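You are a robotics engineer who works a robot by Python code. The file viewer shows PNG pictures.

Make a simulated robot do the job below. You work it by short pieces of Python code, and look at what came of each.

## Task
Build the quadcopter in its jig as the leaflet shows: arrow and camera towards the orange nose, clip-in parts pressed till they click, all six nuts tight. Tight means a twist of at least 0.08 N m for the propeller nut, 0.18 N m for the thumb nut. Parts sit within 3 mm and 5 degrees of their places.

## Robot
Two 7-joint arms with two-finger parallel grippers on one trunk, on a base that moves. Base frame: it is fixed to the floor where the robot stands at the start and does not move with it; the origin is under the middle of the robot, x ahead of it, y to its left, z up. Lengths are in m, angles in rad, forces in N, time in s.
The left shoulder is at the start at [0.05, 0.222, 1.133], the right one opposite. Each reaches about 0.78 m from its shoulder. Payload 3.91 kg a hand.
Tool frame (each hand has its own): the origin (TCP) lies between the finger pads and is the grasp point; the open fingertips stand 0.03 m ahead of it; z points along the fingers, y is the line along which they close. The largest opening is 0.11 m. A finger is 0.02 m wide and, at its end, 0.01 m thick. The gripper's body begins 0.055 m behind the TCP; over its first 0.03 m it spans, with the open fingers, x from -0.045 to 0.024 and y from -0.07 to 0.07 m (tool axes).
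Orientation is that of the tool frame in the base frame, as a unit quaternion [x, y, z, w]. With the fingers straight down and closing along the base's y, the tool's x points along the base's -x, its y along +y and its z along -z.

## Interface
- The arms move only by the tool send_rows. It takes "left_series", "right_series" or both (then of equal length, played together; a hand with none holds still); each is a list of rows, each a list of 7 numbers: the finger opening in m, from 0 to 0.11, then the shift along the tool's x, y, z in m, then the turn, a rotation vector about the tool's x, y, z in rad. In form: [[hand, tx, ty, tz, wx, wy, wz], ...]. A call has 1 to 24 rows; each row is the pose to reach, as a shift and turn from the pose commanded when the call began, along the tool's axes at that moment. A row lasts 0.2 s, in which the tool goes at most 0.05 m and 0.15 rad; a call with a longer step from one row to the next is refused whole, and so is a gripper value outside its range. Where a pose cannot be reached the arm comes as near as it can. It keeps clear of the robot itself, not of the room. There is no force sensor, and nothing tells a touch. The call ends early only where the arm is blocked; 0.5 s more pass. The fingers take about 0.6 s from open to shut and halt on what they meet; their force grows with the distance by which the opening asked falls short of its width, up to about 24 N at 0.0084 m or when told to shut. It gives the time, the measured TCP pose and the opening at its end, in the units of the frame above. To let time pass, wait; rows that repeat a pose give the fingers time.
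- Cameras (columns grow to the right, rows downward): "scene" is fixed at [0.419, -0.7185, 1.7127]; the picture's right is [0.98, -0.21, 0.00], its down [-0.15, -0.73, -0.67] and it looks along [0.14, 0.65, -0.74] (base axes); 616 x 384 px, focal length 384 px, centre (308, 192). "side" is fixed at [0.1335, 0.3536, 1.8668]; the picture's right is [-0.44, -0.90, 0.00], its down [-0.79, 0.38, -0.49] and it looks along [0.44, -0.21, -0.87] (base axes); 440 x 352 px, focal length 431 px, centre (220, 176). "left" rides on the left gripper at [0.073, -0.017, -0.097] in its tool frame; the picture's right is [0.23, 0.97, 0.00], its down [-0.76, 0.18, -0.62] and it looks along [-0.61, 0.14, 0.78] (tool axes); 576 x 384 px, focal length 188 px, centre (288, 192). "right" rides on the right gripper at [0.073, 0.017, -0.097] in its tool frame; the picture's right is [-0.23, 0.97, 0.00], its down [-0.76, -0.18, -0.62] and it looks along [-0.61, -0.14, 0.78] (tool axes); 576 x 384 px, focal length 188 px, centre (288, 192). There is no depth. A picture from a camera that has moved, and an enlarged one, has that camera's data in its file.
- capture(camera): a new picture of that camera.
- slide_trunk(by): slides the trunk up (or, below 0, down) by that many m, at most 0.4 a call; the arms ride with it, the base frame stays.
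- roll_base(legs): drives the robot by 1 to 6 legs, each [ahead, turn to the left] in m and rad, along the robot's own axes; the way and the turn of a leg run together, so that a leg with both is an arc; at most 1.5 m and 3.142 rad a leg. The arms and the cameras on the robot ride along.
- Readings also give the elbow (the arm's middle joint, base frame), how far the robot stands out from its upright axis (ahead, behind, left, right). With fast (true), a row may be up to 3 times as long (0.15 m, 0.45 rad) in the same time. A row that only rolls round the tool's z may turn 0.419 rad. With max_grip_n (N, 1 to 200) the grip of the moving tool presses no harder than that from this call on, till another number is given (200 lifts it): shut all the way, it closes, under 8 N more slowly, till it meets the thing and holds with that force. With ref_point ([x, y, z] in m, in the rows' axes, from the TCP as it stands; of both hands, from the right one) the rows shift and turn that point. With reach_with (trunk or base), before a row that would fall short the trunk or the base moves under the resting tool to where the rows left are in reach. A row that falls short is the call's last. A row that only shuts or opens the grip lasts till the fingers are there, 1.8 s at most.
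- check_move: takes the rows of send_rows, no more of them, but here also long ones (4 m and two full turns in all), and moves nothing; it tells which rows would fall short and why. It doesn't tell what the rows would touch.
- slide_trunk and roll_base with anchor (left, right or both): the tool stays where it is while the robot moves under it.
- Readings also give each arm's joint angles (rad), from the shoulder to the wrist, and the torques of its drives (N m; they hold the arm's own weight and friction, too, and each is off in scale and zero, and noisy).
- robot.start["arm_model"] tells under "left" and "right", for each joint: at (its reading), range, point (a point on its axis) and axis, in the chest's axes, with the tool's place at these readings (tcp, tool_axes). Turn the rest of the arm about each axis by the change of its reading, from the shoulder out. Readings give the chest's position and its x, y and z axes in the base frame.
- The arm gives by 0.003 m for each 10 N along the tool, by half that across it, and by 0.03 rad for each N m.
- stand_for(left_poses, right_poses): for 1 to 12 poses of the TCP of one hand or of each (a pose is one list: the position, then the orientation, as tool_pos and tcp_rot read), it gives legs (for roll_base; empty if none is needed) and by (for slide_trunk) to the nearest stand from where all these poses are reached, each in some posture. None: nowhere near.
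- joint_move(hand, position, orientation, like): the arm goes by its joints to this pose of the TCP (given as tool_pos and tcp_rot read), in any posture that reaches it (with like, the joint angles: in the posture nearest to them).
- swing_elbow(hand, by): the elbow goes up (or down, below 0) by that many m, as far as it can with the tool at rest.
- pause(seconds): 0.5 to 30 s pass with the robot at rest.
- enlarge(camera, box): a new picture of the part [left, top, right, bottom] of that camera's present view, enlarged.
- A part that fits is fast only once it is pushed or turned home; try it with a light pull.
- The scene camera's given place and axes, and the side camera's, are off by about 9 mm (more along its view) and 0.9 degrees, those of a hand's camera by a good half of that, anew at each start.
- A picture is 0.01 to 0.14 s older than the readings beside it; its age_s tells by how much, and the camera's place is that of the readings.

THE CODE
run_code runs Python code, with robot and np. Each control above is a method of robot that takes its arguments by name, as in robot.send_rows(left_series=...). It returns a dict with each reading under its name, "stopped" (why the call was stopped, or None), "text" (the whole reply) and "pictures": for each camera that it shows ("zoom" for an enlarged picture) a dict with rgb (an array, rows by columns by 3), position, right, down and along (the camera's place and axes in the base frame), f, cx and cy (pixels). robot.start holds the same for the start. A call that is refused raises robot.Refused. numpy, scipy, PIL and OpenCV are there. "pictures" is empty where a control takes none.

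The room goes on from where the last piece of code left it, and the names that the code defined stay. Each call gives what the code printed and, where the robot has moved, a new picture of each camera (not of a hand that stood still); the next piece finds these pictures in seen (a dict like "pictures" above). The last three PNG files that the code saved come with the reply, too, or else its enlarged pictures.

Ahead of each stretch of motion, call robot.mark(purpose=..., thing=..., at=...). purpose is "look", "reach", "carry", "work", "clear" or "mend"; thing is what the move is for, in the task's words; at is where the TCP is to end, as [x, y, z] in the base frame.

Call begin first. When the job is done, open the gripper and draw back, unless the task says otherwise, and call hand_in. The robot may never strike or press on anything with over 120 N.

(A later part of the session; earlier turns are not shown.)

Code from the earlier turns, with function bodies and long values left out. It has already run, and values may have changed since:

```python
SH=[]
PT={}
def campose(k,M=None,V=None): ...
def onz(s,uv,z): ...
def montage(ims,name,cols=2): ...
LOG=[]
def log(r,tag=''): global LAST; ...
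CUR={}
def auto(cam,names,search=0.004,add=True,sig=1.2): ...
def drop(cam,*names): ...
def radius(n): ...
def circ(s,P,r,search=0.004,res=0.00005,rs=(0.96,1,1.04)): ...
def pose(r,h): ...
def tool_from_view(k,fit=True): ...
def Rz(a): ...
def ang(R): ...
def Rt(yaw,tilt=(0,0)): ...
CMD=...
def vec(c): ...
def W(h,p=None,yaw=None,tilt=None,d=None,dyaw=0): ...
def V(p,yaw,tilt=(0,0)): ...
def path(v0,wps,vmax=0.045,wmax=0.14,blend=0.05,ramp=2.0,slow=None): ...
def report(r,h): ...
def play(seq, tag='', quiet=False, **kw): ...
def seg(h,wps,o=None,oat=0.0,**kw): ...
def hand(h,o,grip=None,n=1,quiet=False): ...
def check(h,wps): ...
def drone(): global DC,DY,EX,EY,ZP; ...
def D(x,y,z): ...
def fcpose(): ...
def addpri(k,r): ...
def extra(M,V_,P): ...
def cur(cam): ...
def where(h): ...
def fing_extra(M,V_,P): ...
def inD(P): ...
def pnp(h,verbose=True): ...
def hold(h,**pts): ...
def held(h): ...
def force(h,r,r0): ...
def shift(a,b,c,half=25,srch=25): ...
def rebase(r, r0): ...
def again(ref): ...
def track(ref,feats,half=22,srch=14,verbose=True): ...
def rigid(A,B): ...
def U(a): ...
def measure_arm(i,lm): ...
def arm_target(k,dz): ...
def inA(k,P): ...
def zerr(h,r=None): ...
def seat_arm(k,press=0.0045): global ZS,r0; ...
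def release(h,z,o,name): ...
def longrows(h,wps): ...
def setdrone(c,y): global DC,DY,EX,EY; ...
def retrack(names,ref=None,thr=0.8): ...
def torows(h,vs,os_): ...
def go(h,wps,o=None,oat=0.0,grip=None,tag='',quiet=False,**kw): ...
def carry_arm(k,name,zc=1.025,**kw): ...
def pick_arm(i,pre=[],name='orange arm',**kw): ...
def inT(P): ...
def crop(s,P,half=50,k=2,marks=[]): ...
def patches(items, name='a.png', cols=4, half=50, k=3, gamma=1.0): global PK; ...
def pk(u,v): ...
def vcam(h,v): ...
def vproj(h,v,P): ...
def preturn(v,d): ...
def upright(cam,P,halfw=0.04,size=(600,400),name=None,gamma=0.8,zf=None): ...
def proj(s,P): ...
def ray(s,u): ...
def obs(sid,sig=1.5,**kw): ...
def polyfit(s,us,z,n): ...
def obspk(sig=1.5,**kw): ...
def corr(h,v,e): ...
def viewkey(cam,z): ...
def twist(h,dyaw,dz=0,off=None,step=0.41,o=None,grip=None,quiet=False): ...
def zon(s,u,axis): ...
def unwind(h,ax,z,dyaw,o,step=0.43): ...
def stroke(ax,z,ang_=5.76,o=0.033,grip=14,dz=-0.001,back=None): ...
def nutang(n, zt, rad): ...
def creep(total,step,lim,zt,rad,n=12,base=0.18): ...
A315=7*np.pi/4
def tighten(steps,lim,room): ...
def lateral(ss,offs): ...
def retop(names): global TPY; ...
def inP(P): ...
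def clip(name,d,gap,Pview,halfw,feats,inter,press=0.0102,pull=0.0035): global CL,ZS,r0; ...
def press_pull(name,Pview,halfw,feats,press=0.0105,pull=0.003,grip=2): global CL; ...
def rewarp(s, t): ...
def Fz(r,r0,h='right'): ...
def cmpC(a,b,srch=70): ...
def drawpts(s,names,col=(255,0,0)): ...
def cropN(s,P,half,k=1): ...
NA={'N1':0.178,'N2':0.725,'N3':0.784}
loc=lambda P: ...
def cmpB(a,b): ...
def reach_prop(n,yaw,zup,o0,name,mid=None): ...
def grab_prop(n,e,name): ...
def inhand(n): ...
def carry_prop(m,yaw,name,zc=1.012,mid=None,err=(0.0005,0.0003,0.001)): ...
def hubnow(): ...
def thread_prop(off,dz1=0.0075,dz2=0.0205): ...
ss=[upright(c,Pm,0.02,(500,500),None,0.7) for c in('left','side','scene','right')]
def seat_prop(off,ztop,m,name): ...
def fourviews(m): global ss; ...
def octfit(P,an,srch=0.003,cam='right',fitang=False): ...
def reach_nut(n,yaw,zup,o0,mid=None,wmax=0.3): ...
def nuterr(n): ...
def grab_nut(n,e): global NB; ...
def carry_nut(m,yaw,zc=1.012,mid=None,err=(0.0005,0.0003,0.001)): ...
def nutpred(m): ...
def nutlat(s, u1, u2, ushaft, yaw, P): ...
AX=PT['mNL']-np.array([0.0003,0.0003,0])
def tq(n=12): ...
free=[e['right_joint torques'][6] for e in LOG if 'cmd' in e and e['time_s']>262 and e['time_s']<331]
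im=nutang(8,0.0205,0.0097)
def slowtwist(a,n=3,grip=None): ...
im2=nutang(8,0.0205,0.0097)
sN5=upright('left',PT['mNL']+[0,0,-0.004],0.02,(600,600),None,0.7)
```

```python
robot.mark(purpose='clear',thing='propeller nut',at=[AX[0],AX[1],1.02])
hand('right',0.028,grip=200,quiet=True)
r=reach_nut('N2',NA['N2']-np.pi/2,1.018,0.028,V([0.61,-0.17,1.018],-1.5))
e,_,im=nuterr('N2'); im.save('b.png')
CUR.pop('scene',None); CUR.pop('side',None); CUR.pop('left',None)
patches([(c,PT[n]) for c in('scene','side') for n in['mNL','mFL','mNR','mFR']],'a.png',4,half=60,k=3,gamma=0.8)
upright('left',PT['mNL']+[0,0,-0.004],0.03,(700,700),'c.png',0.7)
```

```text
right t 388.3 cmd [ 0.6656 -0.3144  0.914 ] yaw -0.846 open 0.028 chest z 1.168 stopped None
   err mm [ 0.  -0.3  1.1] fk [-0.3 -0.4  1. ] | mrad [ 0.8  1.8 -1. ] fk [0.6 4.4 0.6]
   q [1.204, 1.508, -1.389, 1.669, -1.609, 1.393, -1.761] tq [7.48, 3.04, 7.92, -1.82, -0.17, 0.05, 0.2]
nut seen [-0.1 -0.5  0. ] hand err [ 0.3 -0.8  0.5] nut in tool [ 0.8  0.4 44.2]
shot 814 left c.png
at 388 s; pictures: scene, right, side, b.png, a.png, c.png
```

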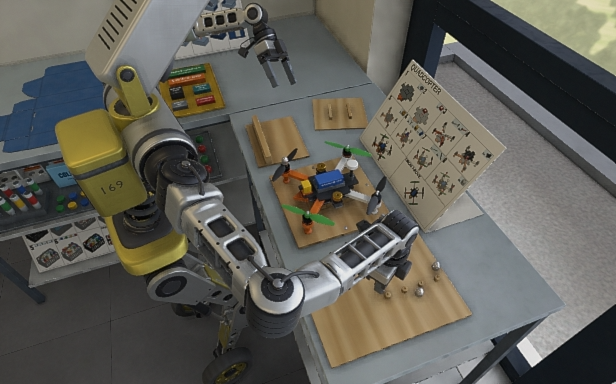

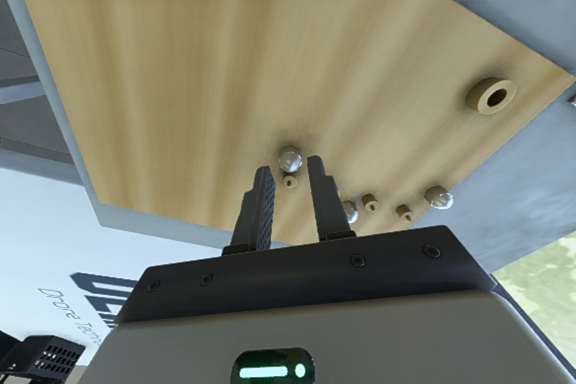

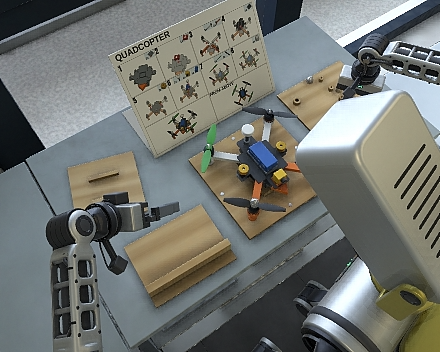

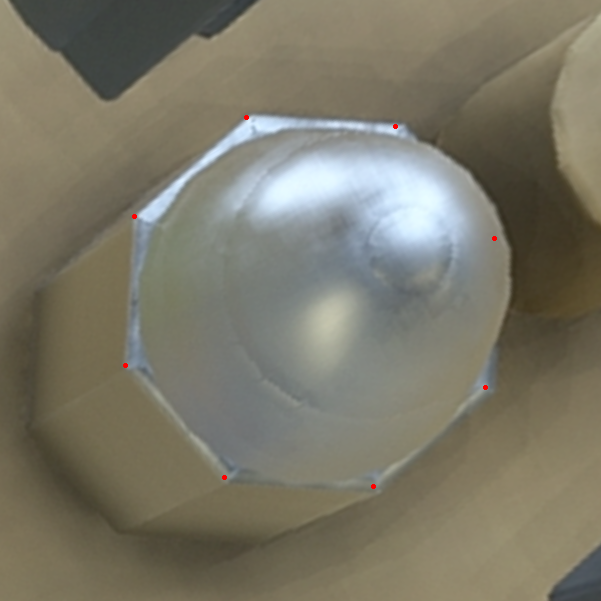

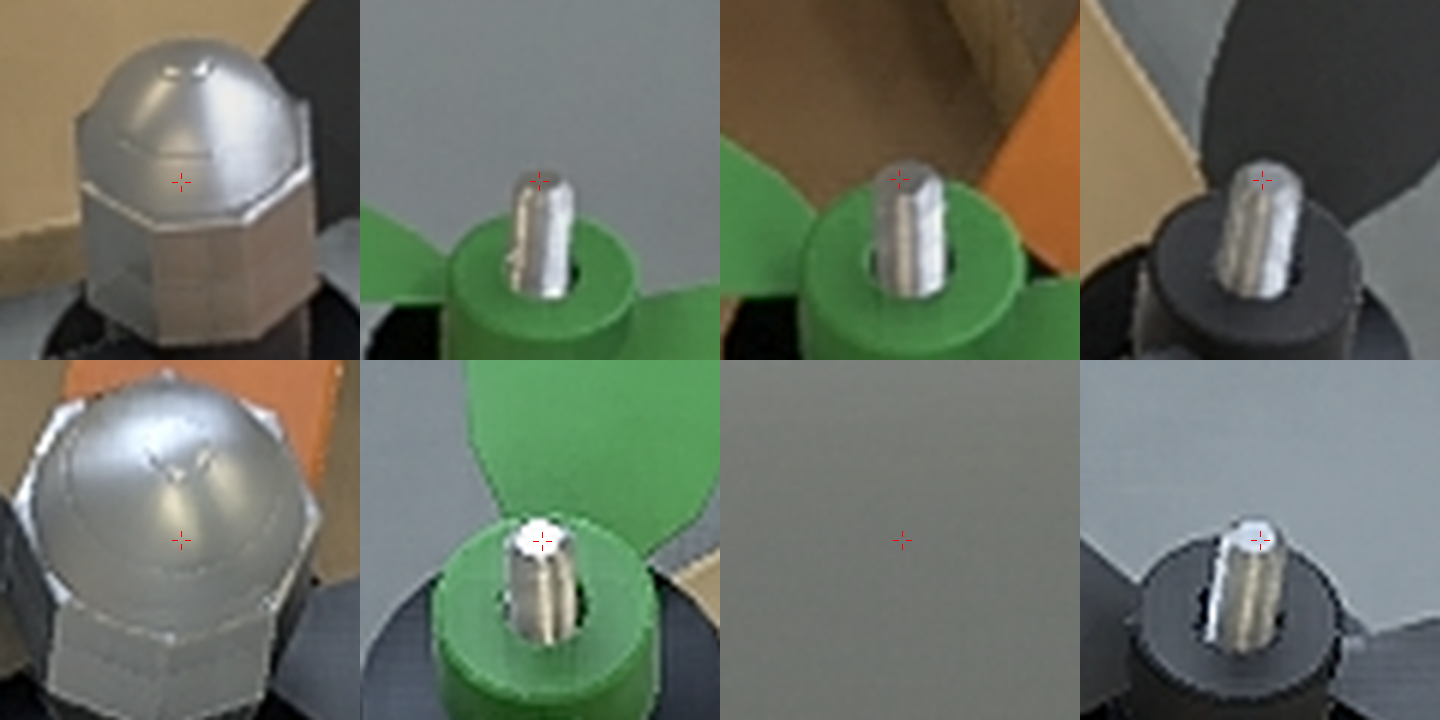

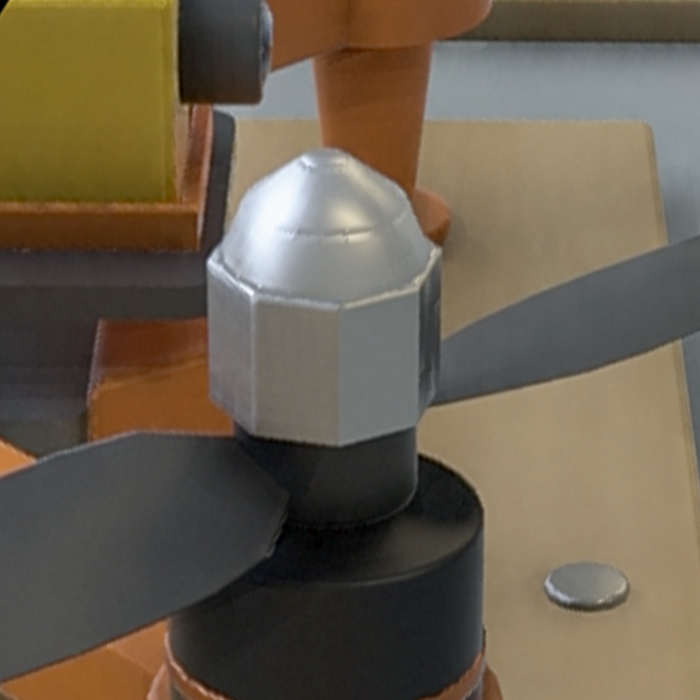

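```python
def upd(tp):
    for n,us in tp.items():
        o=PT[n].copy(); PT[n]=np.mean([onz(SH[pk(*u)[0]],pk(*u)[1],0.9475) for u in us],0); print(n,np.round(1000*(PT[n]-o),2))
upd({'mFL':[(544,181),(538,539)],'mFR':[(1265,176),(1255,537)],'mNR':[(908,175)]})
r,im=grab_nut('N2',np.array([0.0003,-0.0006,0.0010])); im.save('b.png')
assert 0.016<r['right_opening']<0.0195
r=carry_nut('mNR',1.08,1.01,None,err=(0.0005,0.0004,0.001)); r0=r
ims=auto('right',['scN','scL','scR','scF']); montage(ims,'c.png',6) if ims else None
fourviews('mNR')
```

```text
mFL [ 0.34  0.1  -0.03]
mFR [ 0.4   0.31 -0.01]
mNR [0.64 0.32 0.  ]
right t 390.7 cmd [ 0.6653 -0.3138  0.8897] yaw -0.846 open 0.0179 chest z 1.168 stopped None
   err mm [-0.1  0.3  2.3] fk [ 0.4 -0.6  1.8] | mrad [ 0.8  1.8 -1. ] fk [-0.2  2.9 -0.8]
   q [1.161, 1.489, -1.414, 1.649, -1.623, 1.325, -1.758] tq [7.57, 3.15, 7.6, -1.83, -0.18, 0.02, 0.13]
nut seen [0.3 1.  0. ] hand err [ 0.7 -0.4  1.9] nut in tool [ 0.1 -0.4 21.3]
right t 393.5 cmd [ 0.5253 -0.1102  0.9834] yaw 1.080 open 0.0179 chest z 1.169 stopped None
   err mm [ 0.2 -0.3  2.4] fk [-0.3  0.8  1. ] | mrad [ 1.  -1.7 -3.3] fk [-0.6 -0.2 -4.5]
   q [1.332, 1.229, -1.286, 2.34, -1.587, 1.669, -2.745] tq [8.62, 0.09, 6.89, -2.12, -0.09, 0.11, 0.15]
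at 394 s; pictures: scene, right, side, b.png, c.png, a.png
```

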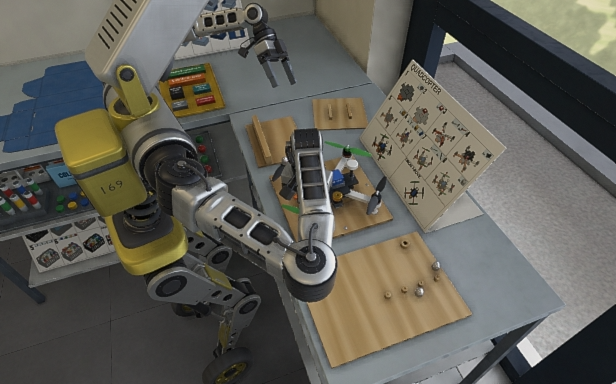

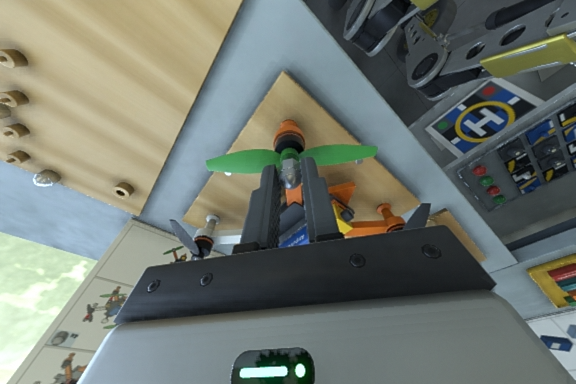

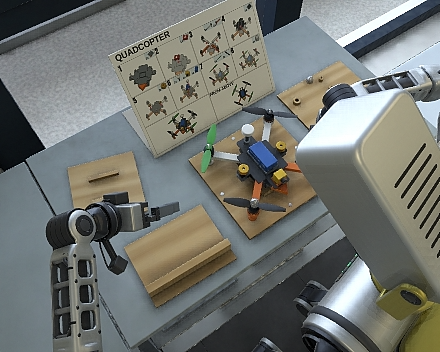

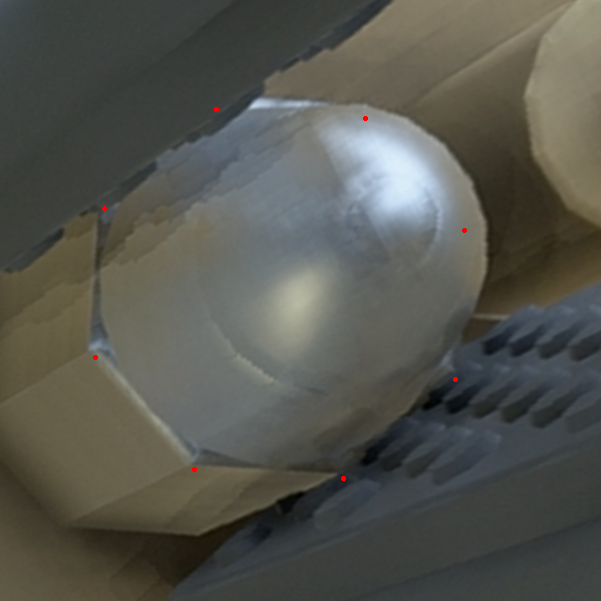

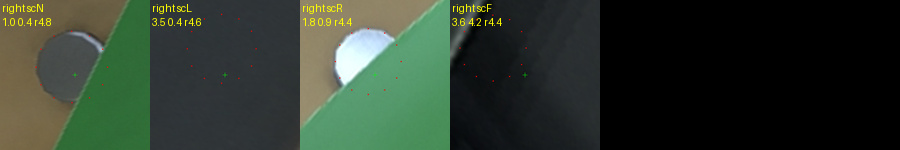

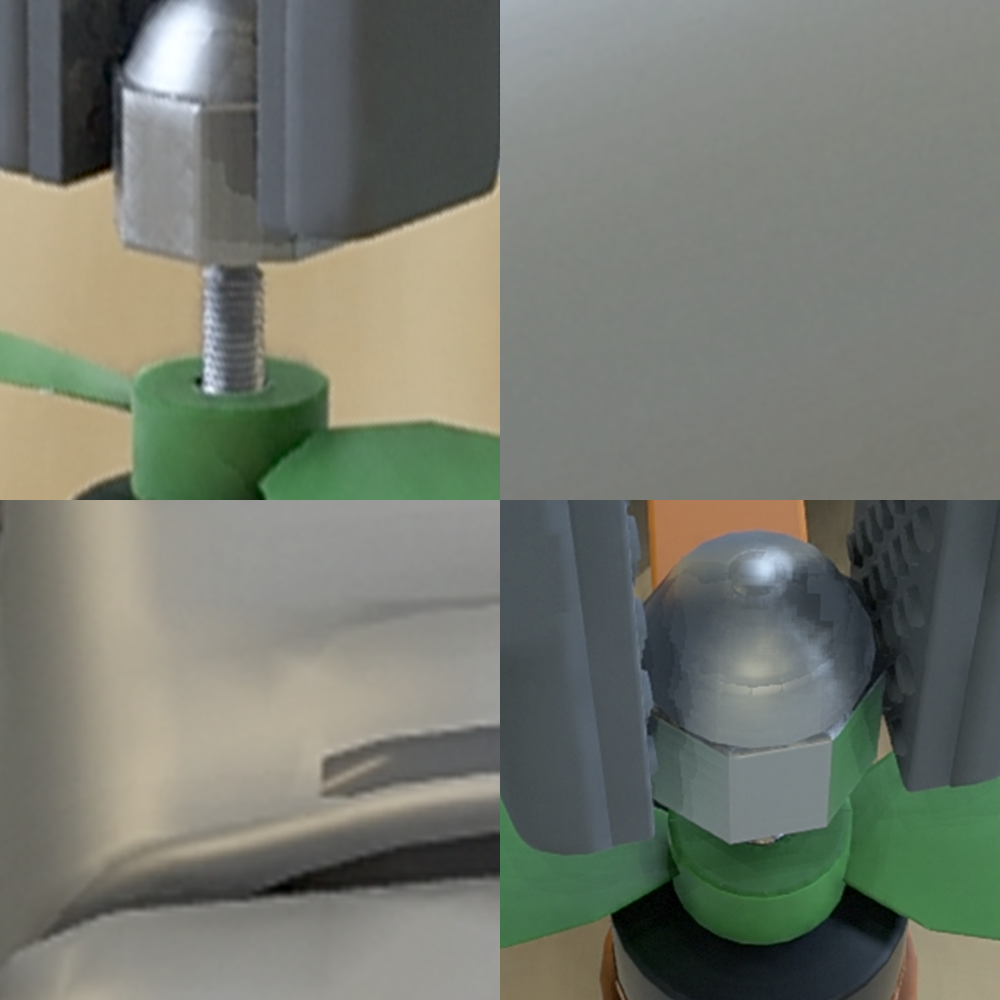

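```python
for n in ['scN','scL','scR','scF']: drop('right',n)
Q=nutpred('mNR'); Pn=PT['mNR']+[0,0,0.004]; yw=CMD['right']['yaw']-0.003
l=nutlat(ss[0],122,197,234,yw,Pn); l2=nutlat(ss[0],197,297,234,yw,Pn); rr=nutlat(ss[3],229,328,259.5,yw,Pn); print(l,l2,rr)
off=lateral([ss[0],ss[3]],[l2[0],rr[0]*0.96])
print('nut bottom',zon(ss[0],(234,262-0.0097*12500*np.sin(0.3)),PT['mNR'])-zon(ss[0],(234,383),PT['mNR']))
ss[0]['im'].save('a.png')
```

```text
nut by hand pose: off mm [ 1.14  0.72 15.51]
(np.float64(-7.1230265036680045), array([-32.4,  61.5])) (np.float64(-0.12302650366800436), array([-32.4,  61.5])) (np.float64(-0.3274684001979404), array([-24.2,  70.4]))
offset mm [0.0363 0.535 ] res [0. 0.]
nut bottom 0.01313748576023177
at 394 s; pictures: a.png
```

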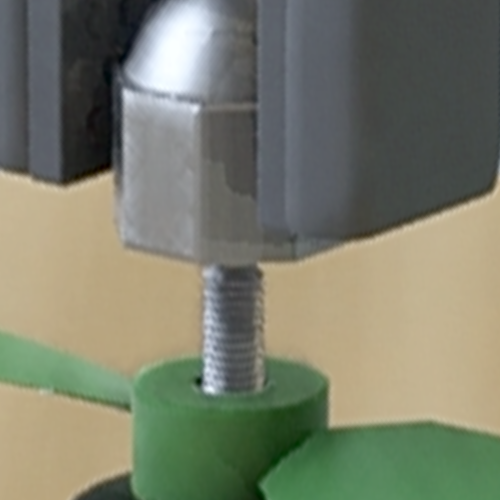

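```python
def nutpic(m,cam='left'):
    CUR.pop(cam,None); return upright(cam,PT[m]+[0,0,-0.004],0.02,(600,600),None,0.7)
def put_nut(m,off,gap,cam='left'):
    global AX,ZS_
    ZH=CMD['right']['p'][2]; ZS_=ZH-gap
    a=W('right',d=[-off[0],-off[1],-0.0012]); b=a.copy(); b[2]=ZS_+0.0065
    r=go('right',[a,b],vmax=0.003,blend=0.0008); F=force('right',r,r0)
    if zerr('right')>0.0035 or F[2]<-3.5: print('caught'); nutpic(m,cam)['im'].save('a.png'); return False
    b[2]=ZS_+0.0020; r=go('right',[b],vmax=0.003,quiet=True); F=force('right',r,r0); p0=nutpic(m,cam)
    robot.mark(purpose='work',thing='propeller nut',at=[*PT[m][:2],ZS_])
    AX=CMD['right']['p']+Rt(CMD['right']['yaw'])@np.r_[NB[:2],0]
    r=twist('right',-A315,-0.0011,off=NB); force('right',r,r0); p1=nutpic(m,cam)
    AX=(AX+PT[m]-np.array([0.0003,0.0003,0]))/2
    for dz in (0.0018,0.0014,0.0012): r=stroke(AX,ZS_+dz,A315,o=0.027,grip=14,dz=-0.0007)
    p2=nutpic(m,cam); montage([p0['im'],p1['im'],p2['im']],'a.png',3); return True
NB[0]=0.0
put_nut('mNR',(0.0,0.00035),0.0131)
```

```text
right t 394.8 cmd [ 0.5253 -0.1105  0.9768] yaw 1.080 open 0.0179 chest z 1.169 stopped None
   err mm [-0.6 -0.1  1.6] fk [-0.1  0.7  0.7] | mrad [ 0.  0. -5.] fk [-0.3  1.5 -5.3]
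   q [1.316, 1.232, -1.297, 2.339, -1.607, 1.653, -2.749] tq [7.67, 0.27, 6.58, -1.48, -0.24, -0.02, 0.17]
   push by hand N [ 0.5  0.6 -2.7] dtq [-0.95  0.18 -0.31  0.64 -0.15 -0.13  0.02]
   push by hand N [ 0.5  1.3 -4.5] dtq [-1.23 -0.24 -0.76  0.41 -0.12 -0.26  0.02]
right t 398.9 cmd [ 0.5253 -0.1105  0.9712] yaw -4.418 open 0.0179 chest z 1.1682 stopped None
   err mm [-0.9  0.   3.3] fk [ 0.2 -0.1  2.8] | mrad [ 2.  -4.  -9.2] fk [  0.7  -4.3 -10.2]
   q [1.267, 1.229, -1.255, 2.342, -1.627, 1.66, 2.754] tq [6.28, 0.78, 5.74, -1.7, -0.27, -0.18, 0.18]
   push by hand N [ 0.9  1.2 -7.4] dtq [-2.34  0.69 -1.15  0.42 -0.18 -0.29  0.03]
regrip open 0.0181 q7 -2.751 tq7 0.16
right t 407.6 cmd [ 0.5254 -0.1103  0.9714] yaw -4.418 open 0.0181 chest z 1.1687 stopped None
   err mm [ 0.1 -0.3  2.1] fk [0.  1.  1.5] | mrad [ 0.   0.  -6.4] fk [ 1.1 -1.5 -7.1]
   q [1.281, 1.229, -1.276, 2.34, -1.627, 1.651, 2.751] tq [8.88, 0.66, 7.16, -1.69, -0.2, 0.16, 0.12]
   push by hand N [ 0.3 -0.4  1.1] dtq [ 0.26  0.57  0.27  0.43 -0.11  0.05 -0.03]
regrip open 0.018 q7 -2.751 tq7 0.12
right t 416.1 cmd [ 0.5254 -0.1103  0.971 ] yaw -4.418 open 0.018 chest z 1.1691 stopped None
   err mm [ 0.6 -0.2  1.9] fk [-0.7 -0.5  1.4] | mrad [ 1.2  1.6 -5.2] fk [-1.3  2.6 -5.5]
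   q [1.272, 1.23, -1.271, 2.339, -1.627, 1.653, 2.747] tq [7.03, 1.29, 6.5, -2.47, -0.5, -0.05, 0.18]
   push by hand N [ 2.2  0.3 -5. ] dtq [-1.59  1.2  -0.39 -0.35 -0.41 -0.16  0.03]
regrip open 0.0182 q7 -2.747 tq7 0.08
right t 424.1 cmd [ 0.5254 -0.1103  0.9708] yaw -4.418 open 0.0182 chest z 1.1676 stopped None
   err mm [1.  0.8 1.6] fk [ 0.4 -0.7  2.1] | mrad [ 4.   2.  -2.4] fk [ 2.5  1.3 -3.4]
   q [1.285, 1.232, -1.276, 2.34, -1.62, 1.651, 2.745] tq [7.47, 0.68, 6.74, -1.54, -0.19, 0.05, 0.21]
   push by hand N [ 0.3  0.1 -2.3] dtq [-1.15  0.59 -0.15  0.58 -0.1  -0.06  0.06]
at 424 s; pictures: scene, right, side, a.png
```

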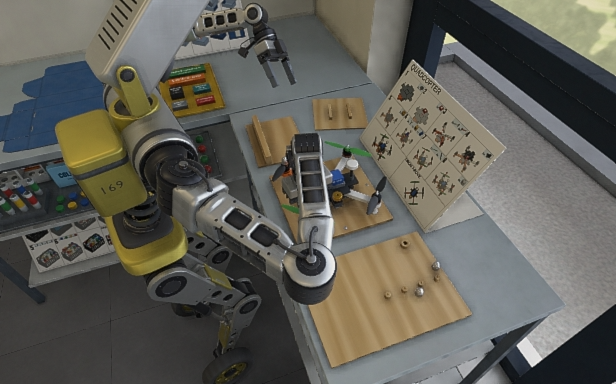

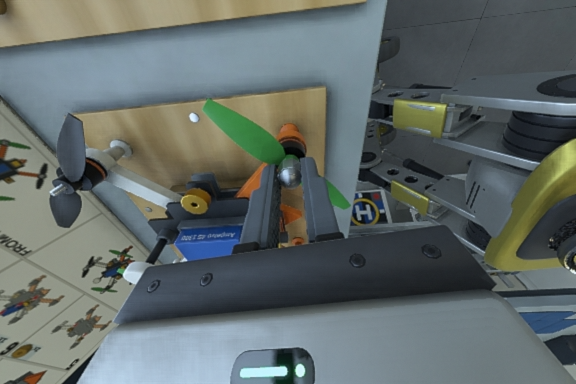

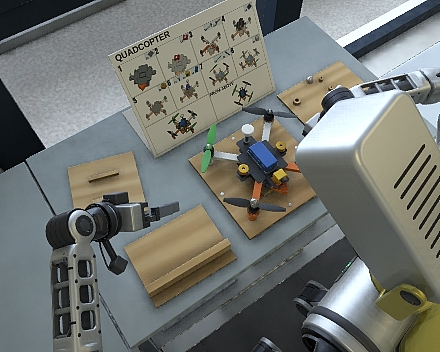

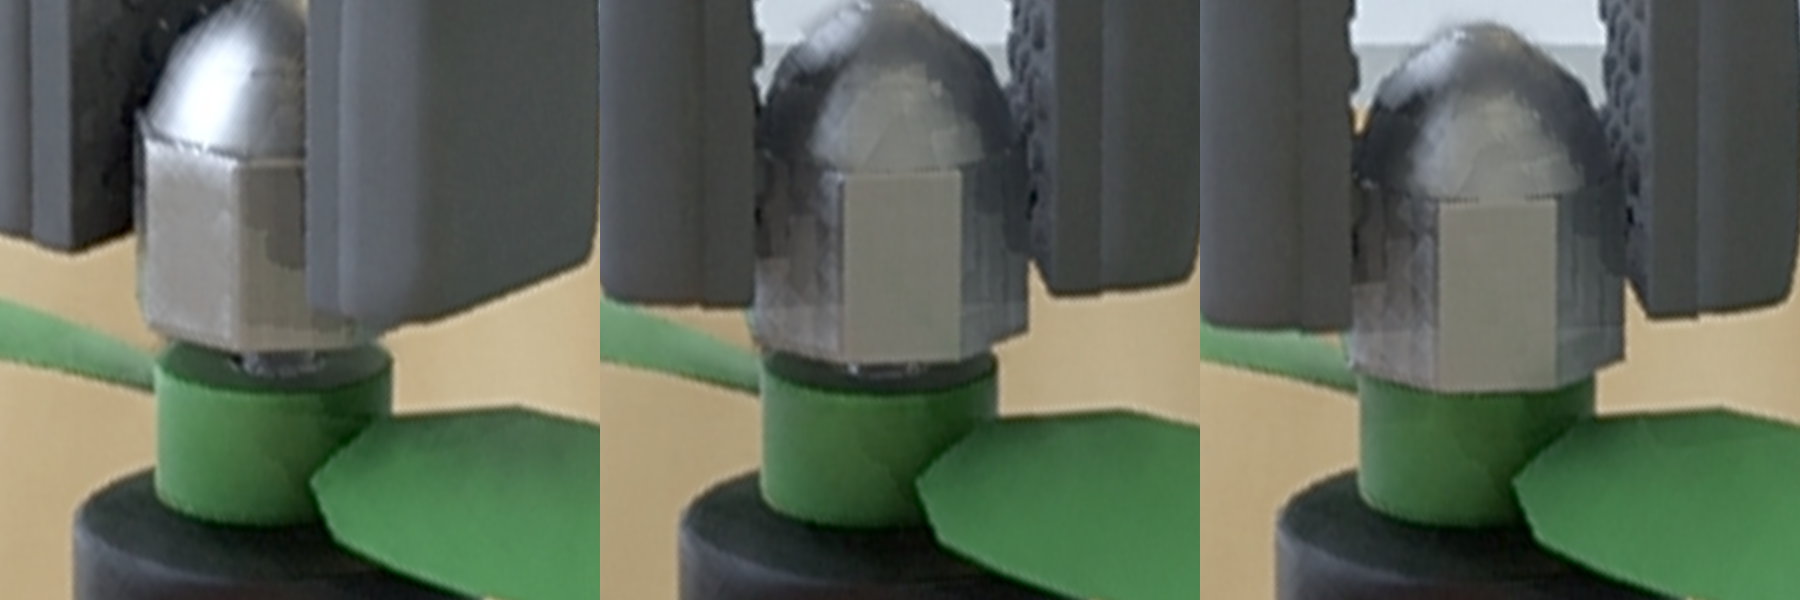

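```python
def finish_nut(m,cam='left'):
    unwind('right',AX,ZS_+0.0007,5*np.pi/4,0.027); r1=hand('right',0.0,grip=200,quiet=True); o0=r1['right_opening']; print('open',o0,'tq7',r1['right_joint torques'][6])
    r=twist('right',-2.7,-0.0003,step=0.35,quiet=True); print('tq7',r['right_joint torques'][6],'open',r['right_opening'])
    for a,n in ((0.6,5),(0.25,3),(0.25,3),(0.25,3)):
        r=slowtwist(a,n)
        if r['right_joint torques'][6]-0.153>=0.13 and r['right_opening']>o0+0.0003: break
    im2=nutang(8,0.0205,0.0097); montage([im2.resize((600,600)),nutpic(m,cam)['im']],'a.png',2); return r
r=finish_nut('mNR')
```

```text
open 0.0178 tq7 0.21
tq7 0.19 open 0.0178
q7 2.117 tq7 0.31 open 0.0181
q7 2.370 tq7 0.29 open 0.0192
at 432 s; pictures: scene, right, side, a.png
```

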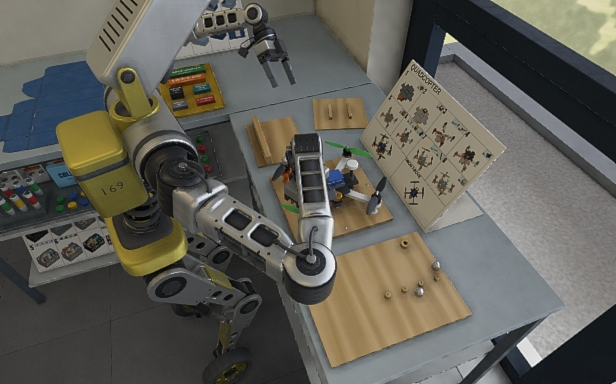

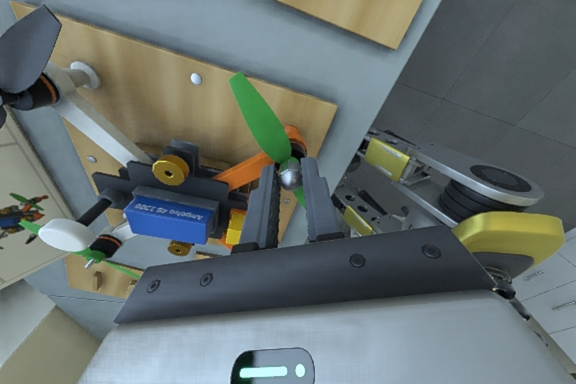

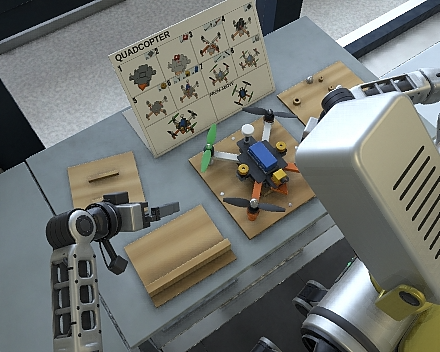

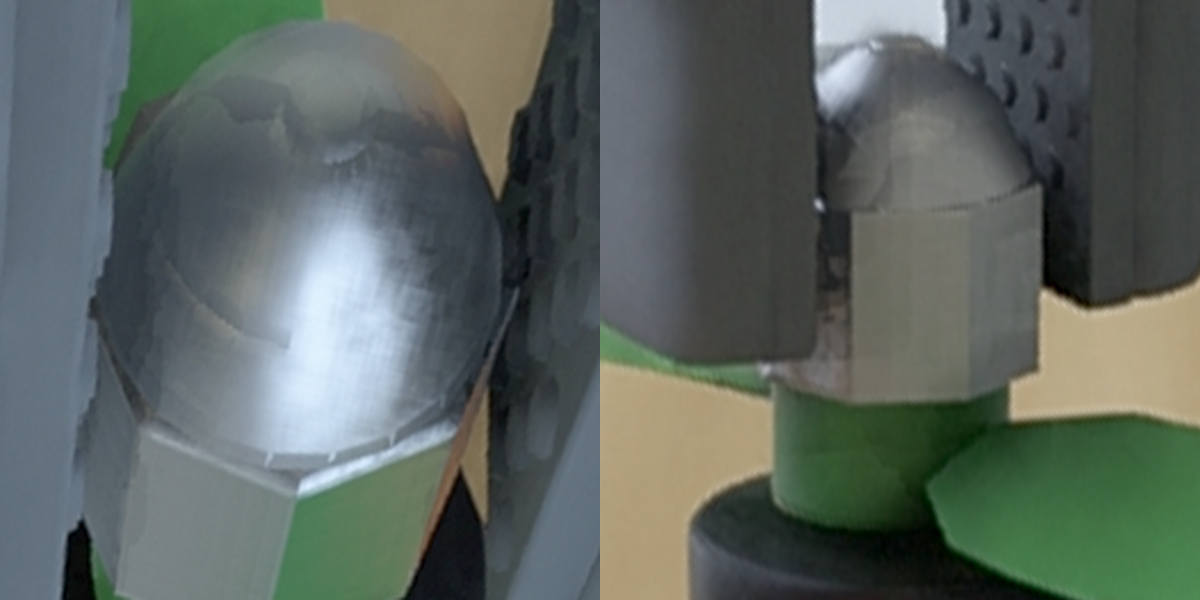

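```python
robot.mark(purpose='clear',thing='propeller nut',at=[AX[0],AX[1],1.01])
hand('right',0.028,grip=200,quiet=True)
r=reach_nut('N3',NA['N3']-np.pi,1.01,0.028)
e,_,im=nuterr('N3'); im.save('b.png')
CUR.pop('scene',None); CUR.pop('side',None); CUR.pop('left',None)
patches([(c,PT[n]) for c in('scene','side') for n in['mNL','mFL','mNR','mFR']],'a.png',4,half=60,k=3,gamma=0.8)
```

```text
right t 435.7 cmd [ 0.7516 -0.3411  0.914 ] yaw -2.358 open 0.0279 chest z 1.1677 stopped None
   err mm [-0.1  0.   2.2] fk [ 0.7 -0.3  1.2] | mrad [1.1 2.6 1.9] fk [ 0.5  2.5 -1.1]
   q [1.199, 1.246, -1.262, 1.155, -1.658, 1.485, -0.515] tq [9.69, 3.36, 7.0, -1.22, -0.21, -0.06, 0.18]
nut seen [0.4 0.8 0. ] hand err [-0.1  0.1  0.8] nut in tool [ 0.2  0.3 44.5]
at 436 s; pictures: scene, right, side, b.png, a.png
```

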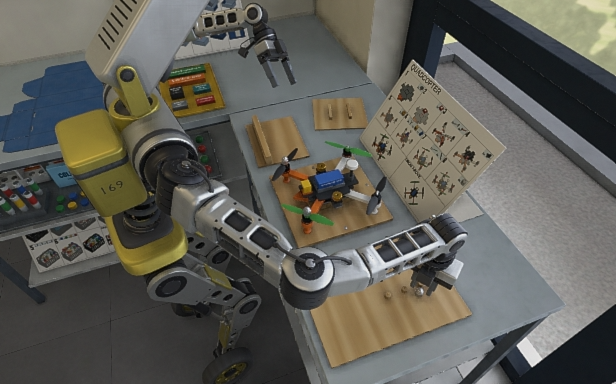

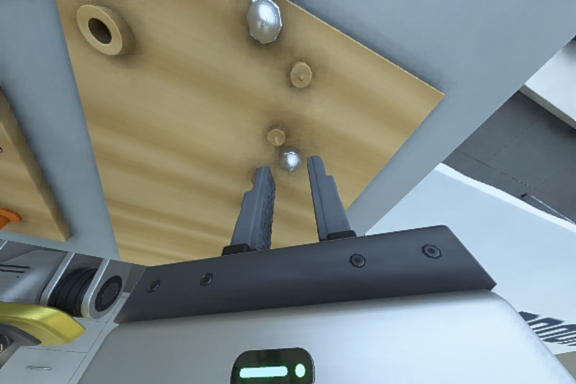

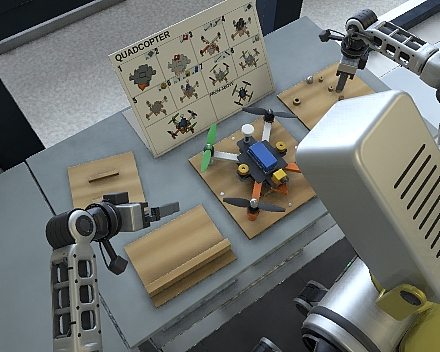

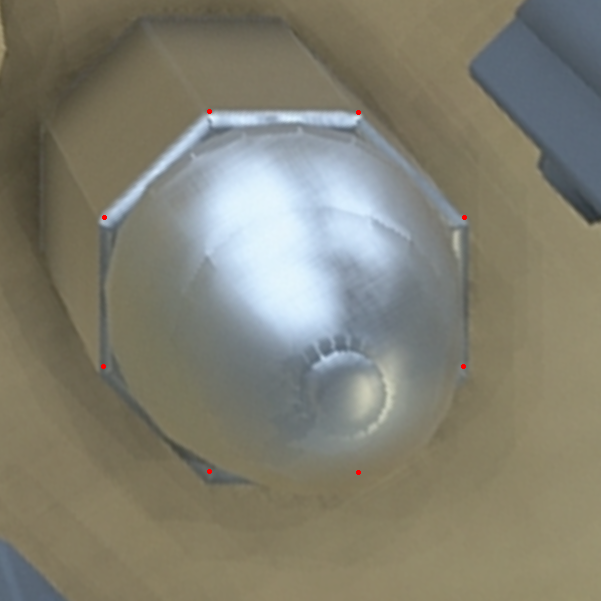

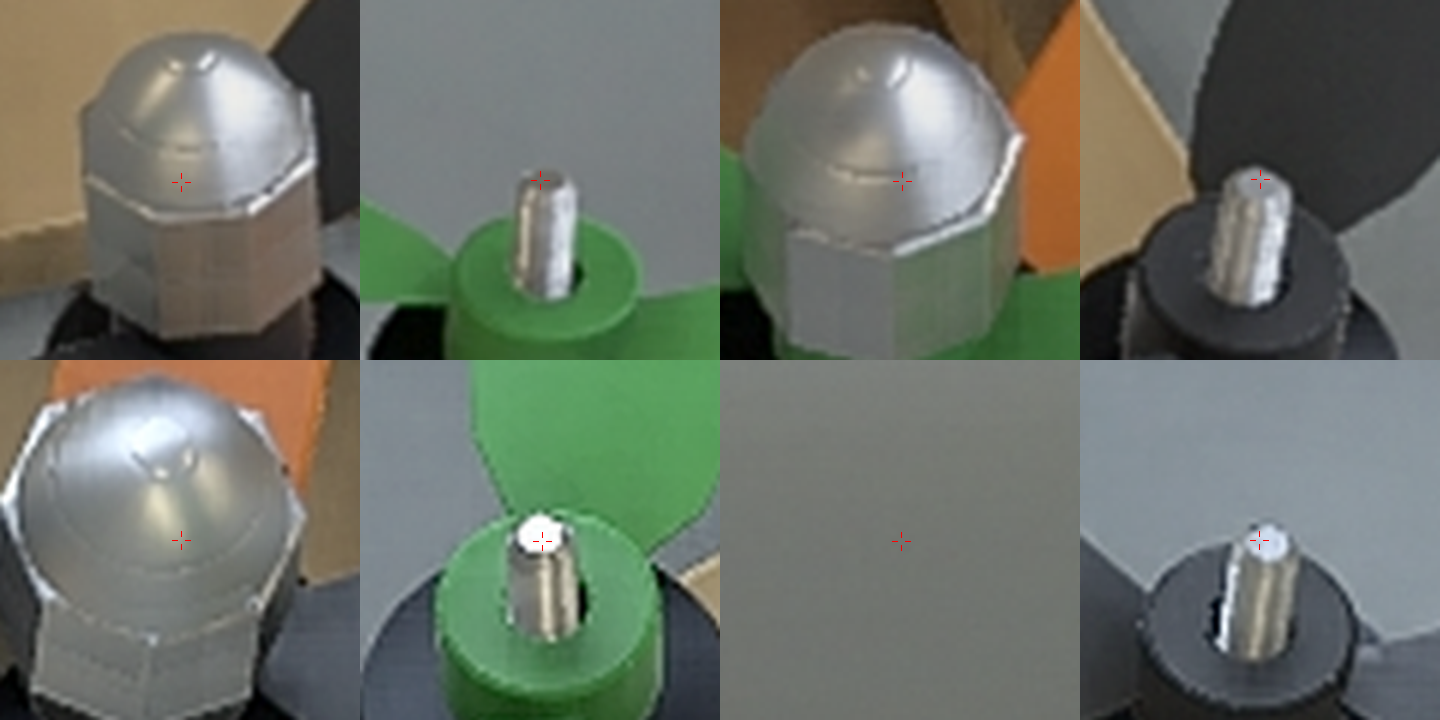

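```python
upd({'mFL':[(547,182),(540,534)],'mFR':[(1257,183),(1266,543)]})
r,im=grab_nut('N3',np.array([0.0001,0.0001,0.0014])); im.save('b.png')
assert 0.016<r['right_opening']<0.0195
r=carry_nut('mFL',0.79,1.022,V([0.735,-0.15,1.022],-1.0),err=(0.0008,0.0003,0.001)); r0=r
ims=auto('right',['scN','scL','scR','scF']); montage(ims,'c.png',6) if ims else None
fourviews('mFL')
```

```text
mFL [ 0.55 -0.21  0.  ]
mFR [-0.34 -0.27  0.  ]
right t 437.9 cmd [ 0.7515 -0.3412  0.8893] yaw -2.358 open 0.0181 chest z 1.1677 stopped None
   err mm [-0.4 -0.7  1. ] fk [-0.3 -1.3  0.5] | mrad [0.3 4.5 0. ] fk [-0.4  3.3 -0.3]
   q [1.148, 1.232, -1.274, 1.133, -1.651, 1.422, -0.524] tq [9.94, 3.29, 7.05, -1.73, -0.17, 0.02, 0.12]
nut seen [ 0.3 -0.4  0. ] hand err [-0.6 -0.4  1. ] nut in tool [ 0.9  0.3 20. ]
right t 441.7 cmd [0.6915 0.1149 0.9821] yaw 0.790 open 0.0181 chest z 1.168 stopped None
   err mm [ 1.1 -0.4 -0.5] fk [1.4 0.4 1. ] | mrad [-1.5  3.7 -4.1] fk [-0.7  3.6 -3.7]
   q [1.475, 0.307, -1.374, 1.127, -1.723, 1.684, -2.752] tq [15.12, -0.51, 6.95, -0.93, -0.22, 0.0, 0.19]
at 442 s; pictures: scene, right, side, b.png, c.png, a.png
```

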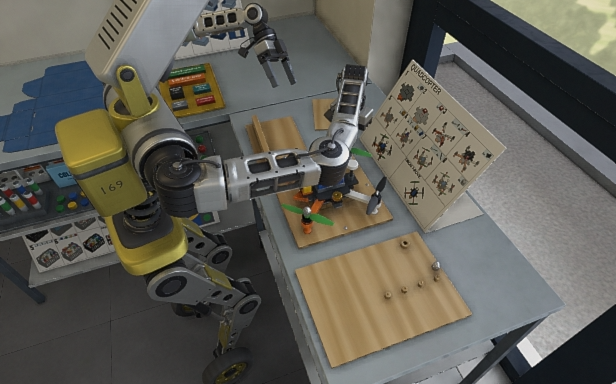

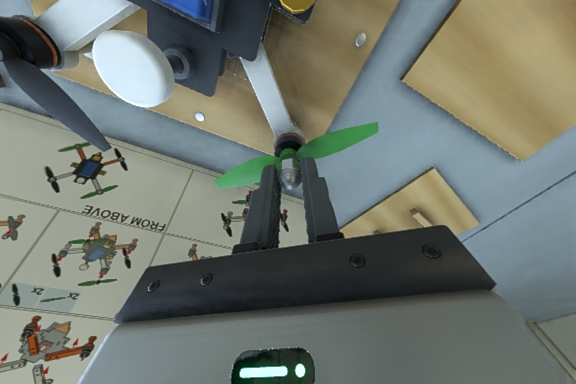

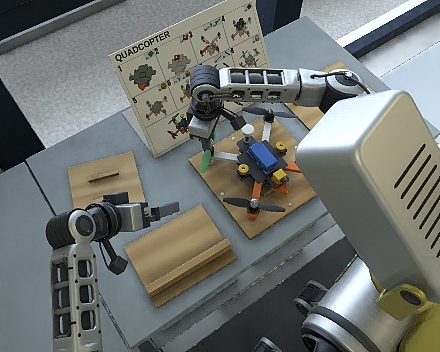

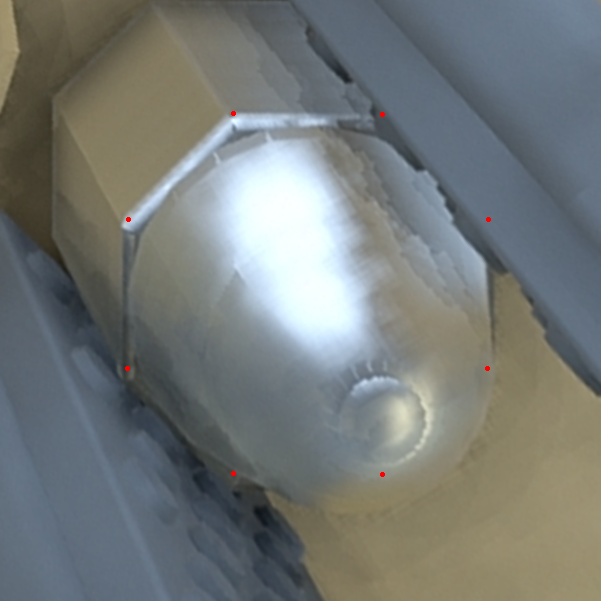

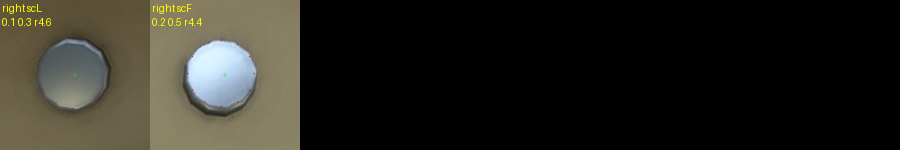

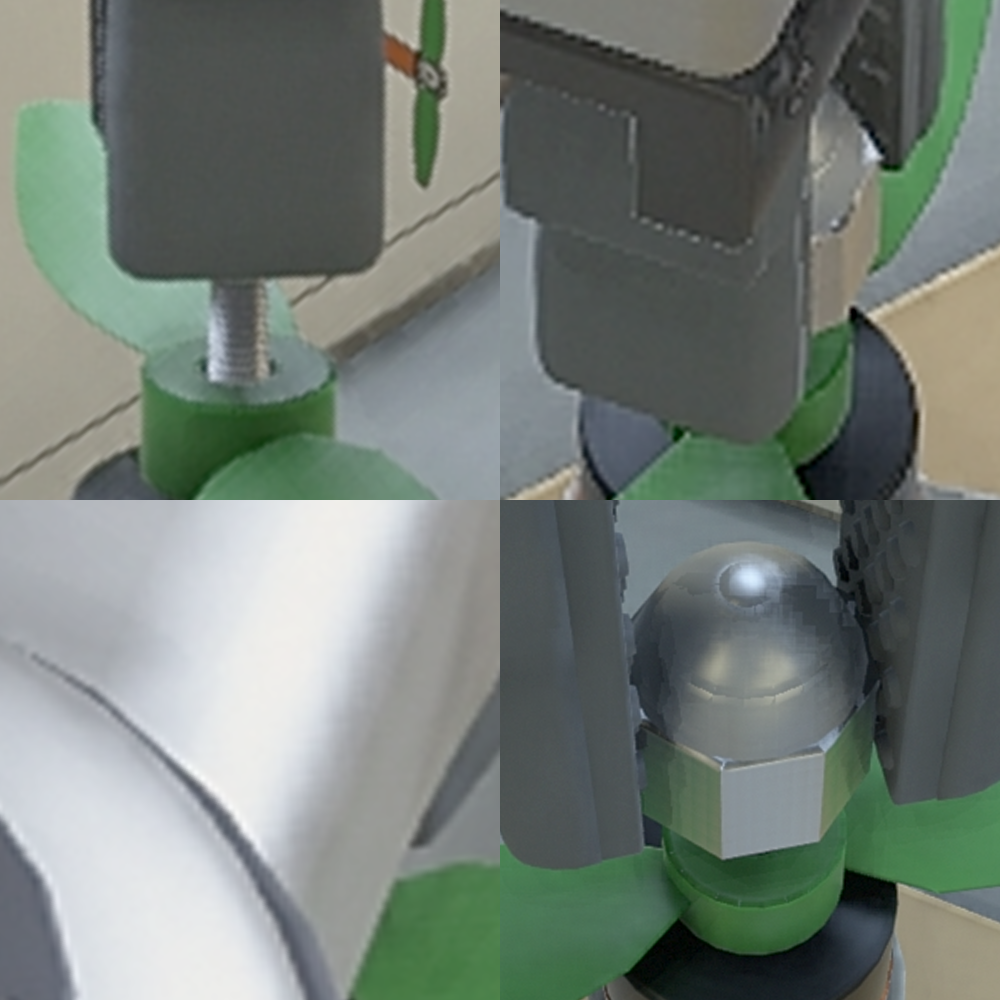

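```python
NB[0]=0.00072; e=pnp('right'); Q=nutpred('mFL'); Pn=PT['mFL']+[0,0,0.004]; yw=CMD['right']['yaw']+e[5]
rr=nutlat(ss[3],221,319,253,yw,Pn); print(rr)
cs_=[Q+0.00974*np.array([np.cos(t),np.sin(t),0]) for t in yw+np.pi/8+np.arange(8)*np.pi/4]
print('side corners predicted',np.round(np.sort([proj(ss[1],c)[0][0] for c in cs_])),'seen 343, 379; motor centre 250')
for s in ss: print(s['cam'],np.round((campose(s['view'])[1]@s['Rv'])[:2,0],2),proj(s,Q))
ss[0]['im'].save('a.png')
```

```text
pnp {'scL': 0.2, 'scF': 0.2}
right true [0.692  0.1152 0.983 ] true-cmd mm/mrad [ 0.6  0.2  0.9 -1.1  4.1 -2. ]
nut by hand pose: off mm [-0.17  0.03 15.49]
(np.float64(-0.5696747077307077), array([-23. ,  71.3]))
side corners predicted [127. 163. 163. 249. 251. 336. 338. 373.] seen 343, 379; motor centre 250
left [-0.75 -0.66] [[250.8739 103.4737]]
side [-0.39 -0.92] [[249.9664 163.8632]]
scene [ 0.95 -0.31] [[247.3108 131.1114]]
right [ 0.55 -0.84] [[244.4906 159.5722]]
at 442 s; pictures: a.png
```

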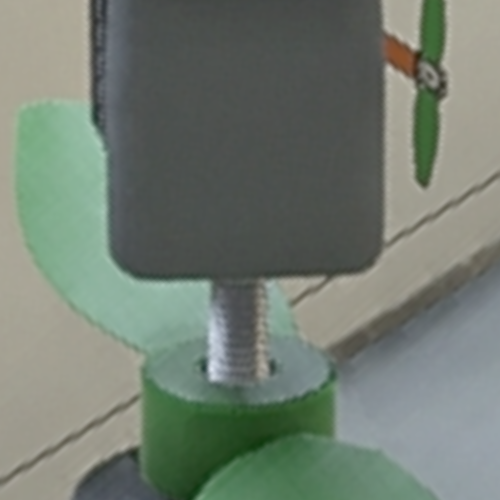

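```python
put_nut('mFL',(-0.00035,0.00008),0.0129)
```

```text
right t 442.7 cmd [0.6918 0.1149 0.9757] yaw 0.790 open 0.0181 chest z 1.168 stopped None
   err mm [ 0.7 -0.5  2.3] fk [ 2.  -0.9  0.4] | mrad [-0.4  6.3 -4.1] fk [-2.8  5.5 -4.7]
   q [1.464, 0.309, -1.379, 1.124, -1.728, 1.674, -2.756] tq [15.37, -0.29, 6.98, -1.65, -0.23, 0.03, 0.12]
   push by hand N [ 0.3 -0.3  0.3] dtq [ 0.25  0.22  0.03 -0.72 -0.01  0.03 -0.07]
   push by hand N [ 1.4 -1.6 -1.1] dtq [-0.46  1.09 -0.43 -0.78 -0.36  0.17 -0.02]
right t 446.9 cmd [0.6913 0.1151 0.9701] yaw -4.708 open 0.0181 chest z 1.1672 stopped None
   err mm [ 2.1 -0.7  2.1] fk [ 1.2 -1.1  1.9] | mrad [ 1.4  1.4 -7.4] fk [ 0.5  1.7 -8.6]
   q [1.299, 0.255, -1.073, 1.127, -2.002, 1.824, 2.698] tq [13.11, -1.01, 5.74, -0.26, -0.39, 0.1, 0.17]
   push by hand N [-0.1 -0.3 -3.5] dtq [-2.01 -0.5  -1.21  0.67 -0.17  0.1  -0.02]
regrip open 0.018 q7 -2.749 tq7 0.17
right t 454.9 cmd [0.6913 0.1143 0.9703] yaw -4.708 open 0.018 chest z 1.1669 stopped None
   err mm [1.1 0.7 0.7] fk [0.7 0.1 1. ] | mrad [-2.8  2.8 -7.4] fk [-1.9  1.  -5.7]
   q [1.307, 0.258, -1.091, 1.129, -1.988, 1.817, 2.702] tq [14.71, -1.45, 6.64, -0.24, -0.27, 0.13, 0.21]
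   push by hand N [-0.6 -0.2 -0.3] dtq [-0.41 -0.94 -0.31  0.69 -0.05  0.13  0.02]
regrip open 0.0178 q7 -2.749 tq7 0.16
right t 462.7 cmd [0.6913 0.1143 0.9699] yaw -4.708 open 0.0178 chest z 1.1654 stopped None
   err mm [0.5 0.2 2.5] fk [ 1.4 -0.7 -0.2] | mrad [-1.4  1.4 -8.8] fk [-2.4  1.8 -8.1]
   q [1.314, 0.265, -1.107, 1.133, -1.972, 1.81, 2.709] tq [15.35, -1.21, 6.67, -0.18, -0.15, -0.03, 0.11]
   push by hand N [-0.6  0.5  0.4] dtq [ 0.23 -0.7  -0.28  0.75  0.07 -0.03 -0.08]
regrip open 0.0179 q7 -2.747 tq7 0.15
right t 470.7 cmd [0.6913 0.1143 0.9697] yaw -4.708 open 0.0179 chest z 1.1695 stopped None
   err mm [1.  0.3 2.5] fk [2.  0.2 1.1] | mrad [ 0.   2.8 -7.4] fk [ 0.1  3.  -8.5]
   q [1.302, 0.262, -1.094, 1.131, -1.986, 1.81, 2.704] tq [15.03, -0.81, 6.69, 0.25, -0.13, -0.04, 0.13]
   push by hand N [-0.7  0.5  0.2] dtq [-0.09 -0.3  -0.26  1.18  0.09 -0.04 -0.06]
at 471 s; pictures: scene, right, side, a.png
```

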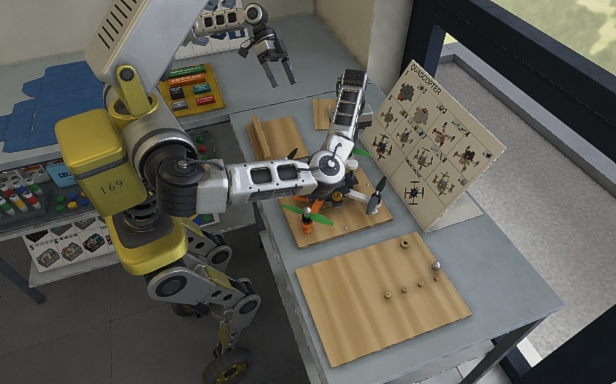

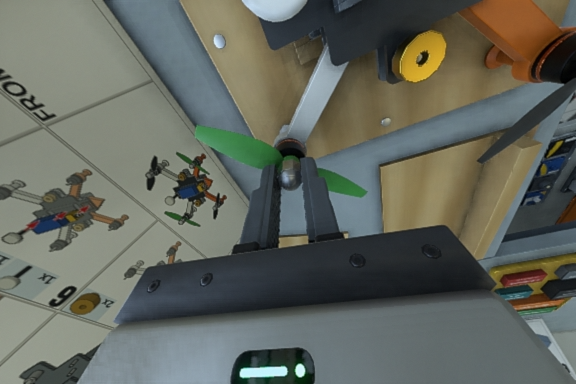

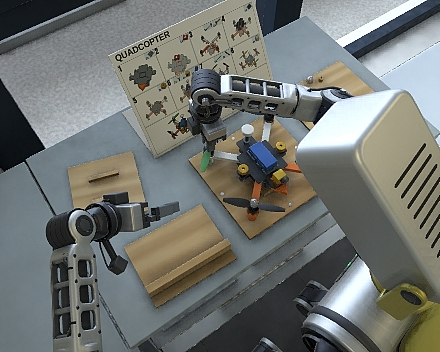

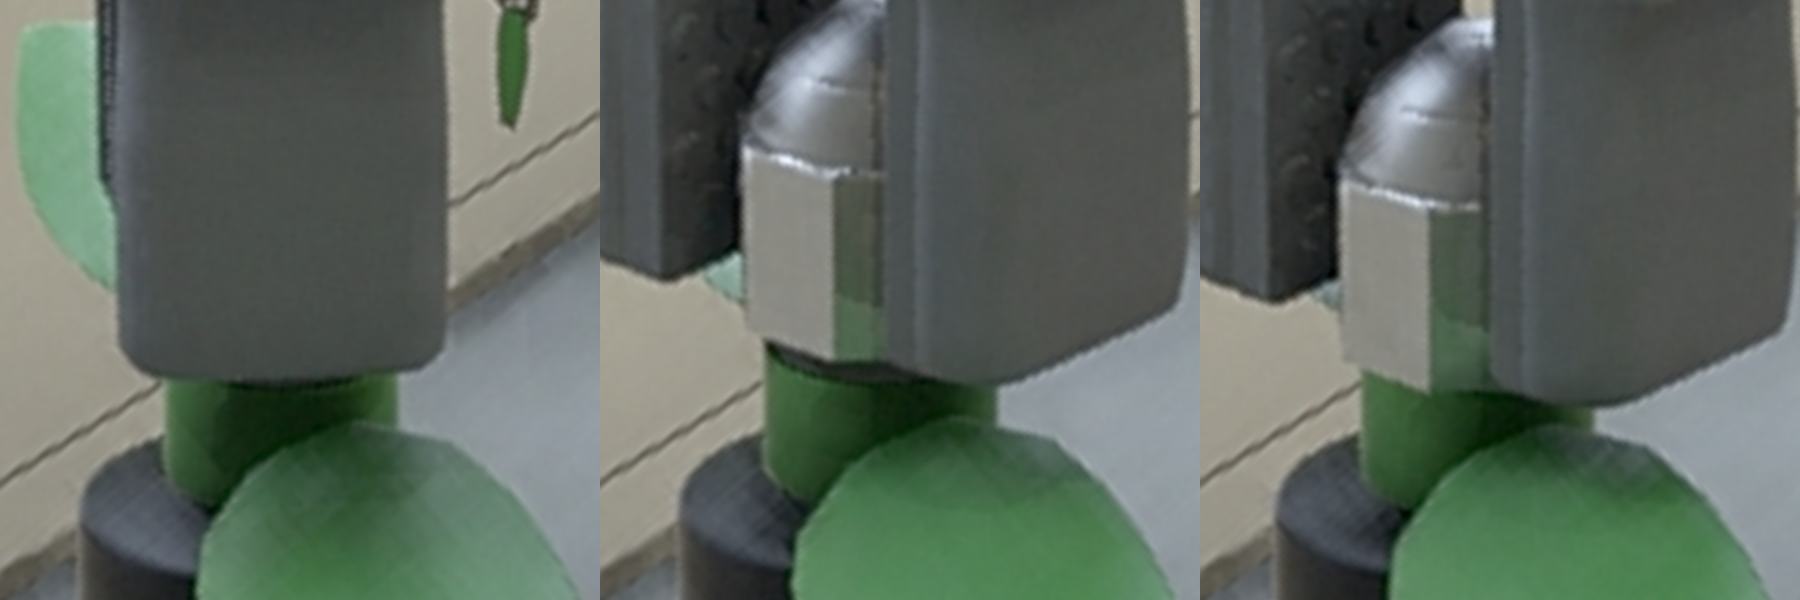

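```python
r=finish_nut('mFL')
```

```text
open 0.018 tq7 0.18
tq7 0.2 open 0.018
q7 2.084 tq7 0.31 open 0.0184
at 478 s; pictures: scene, right, side, a.png
```

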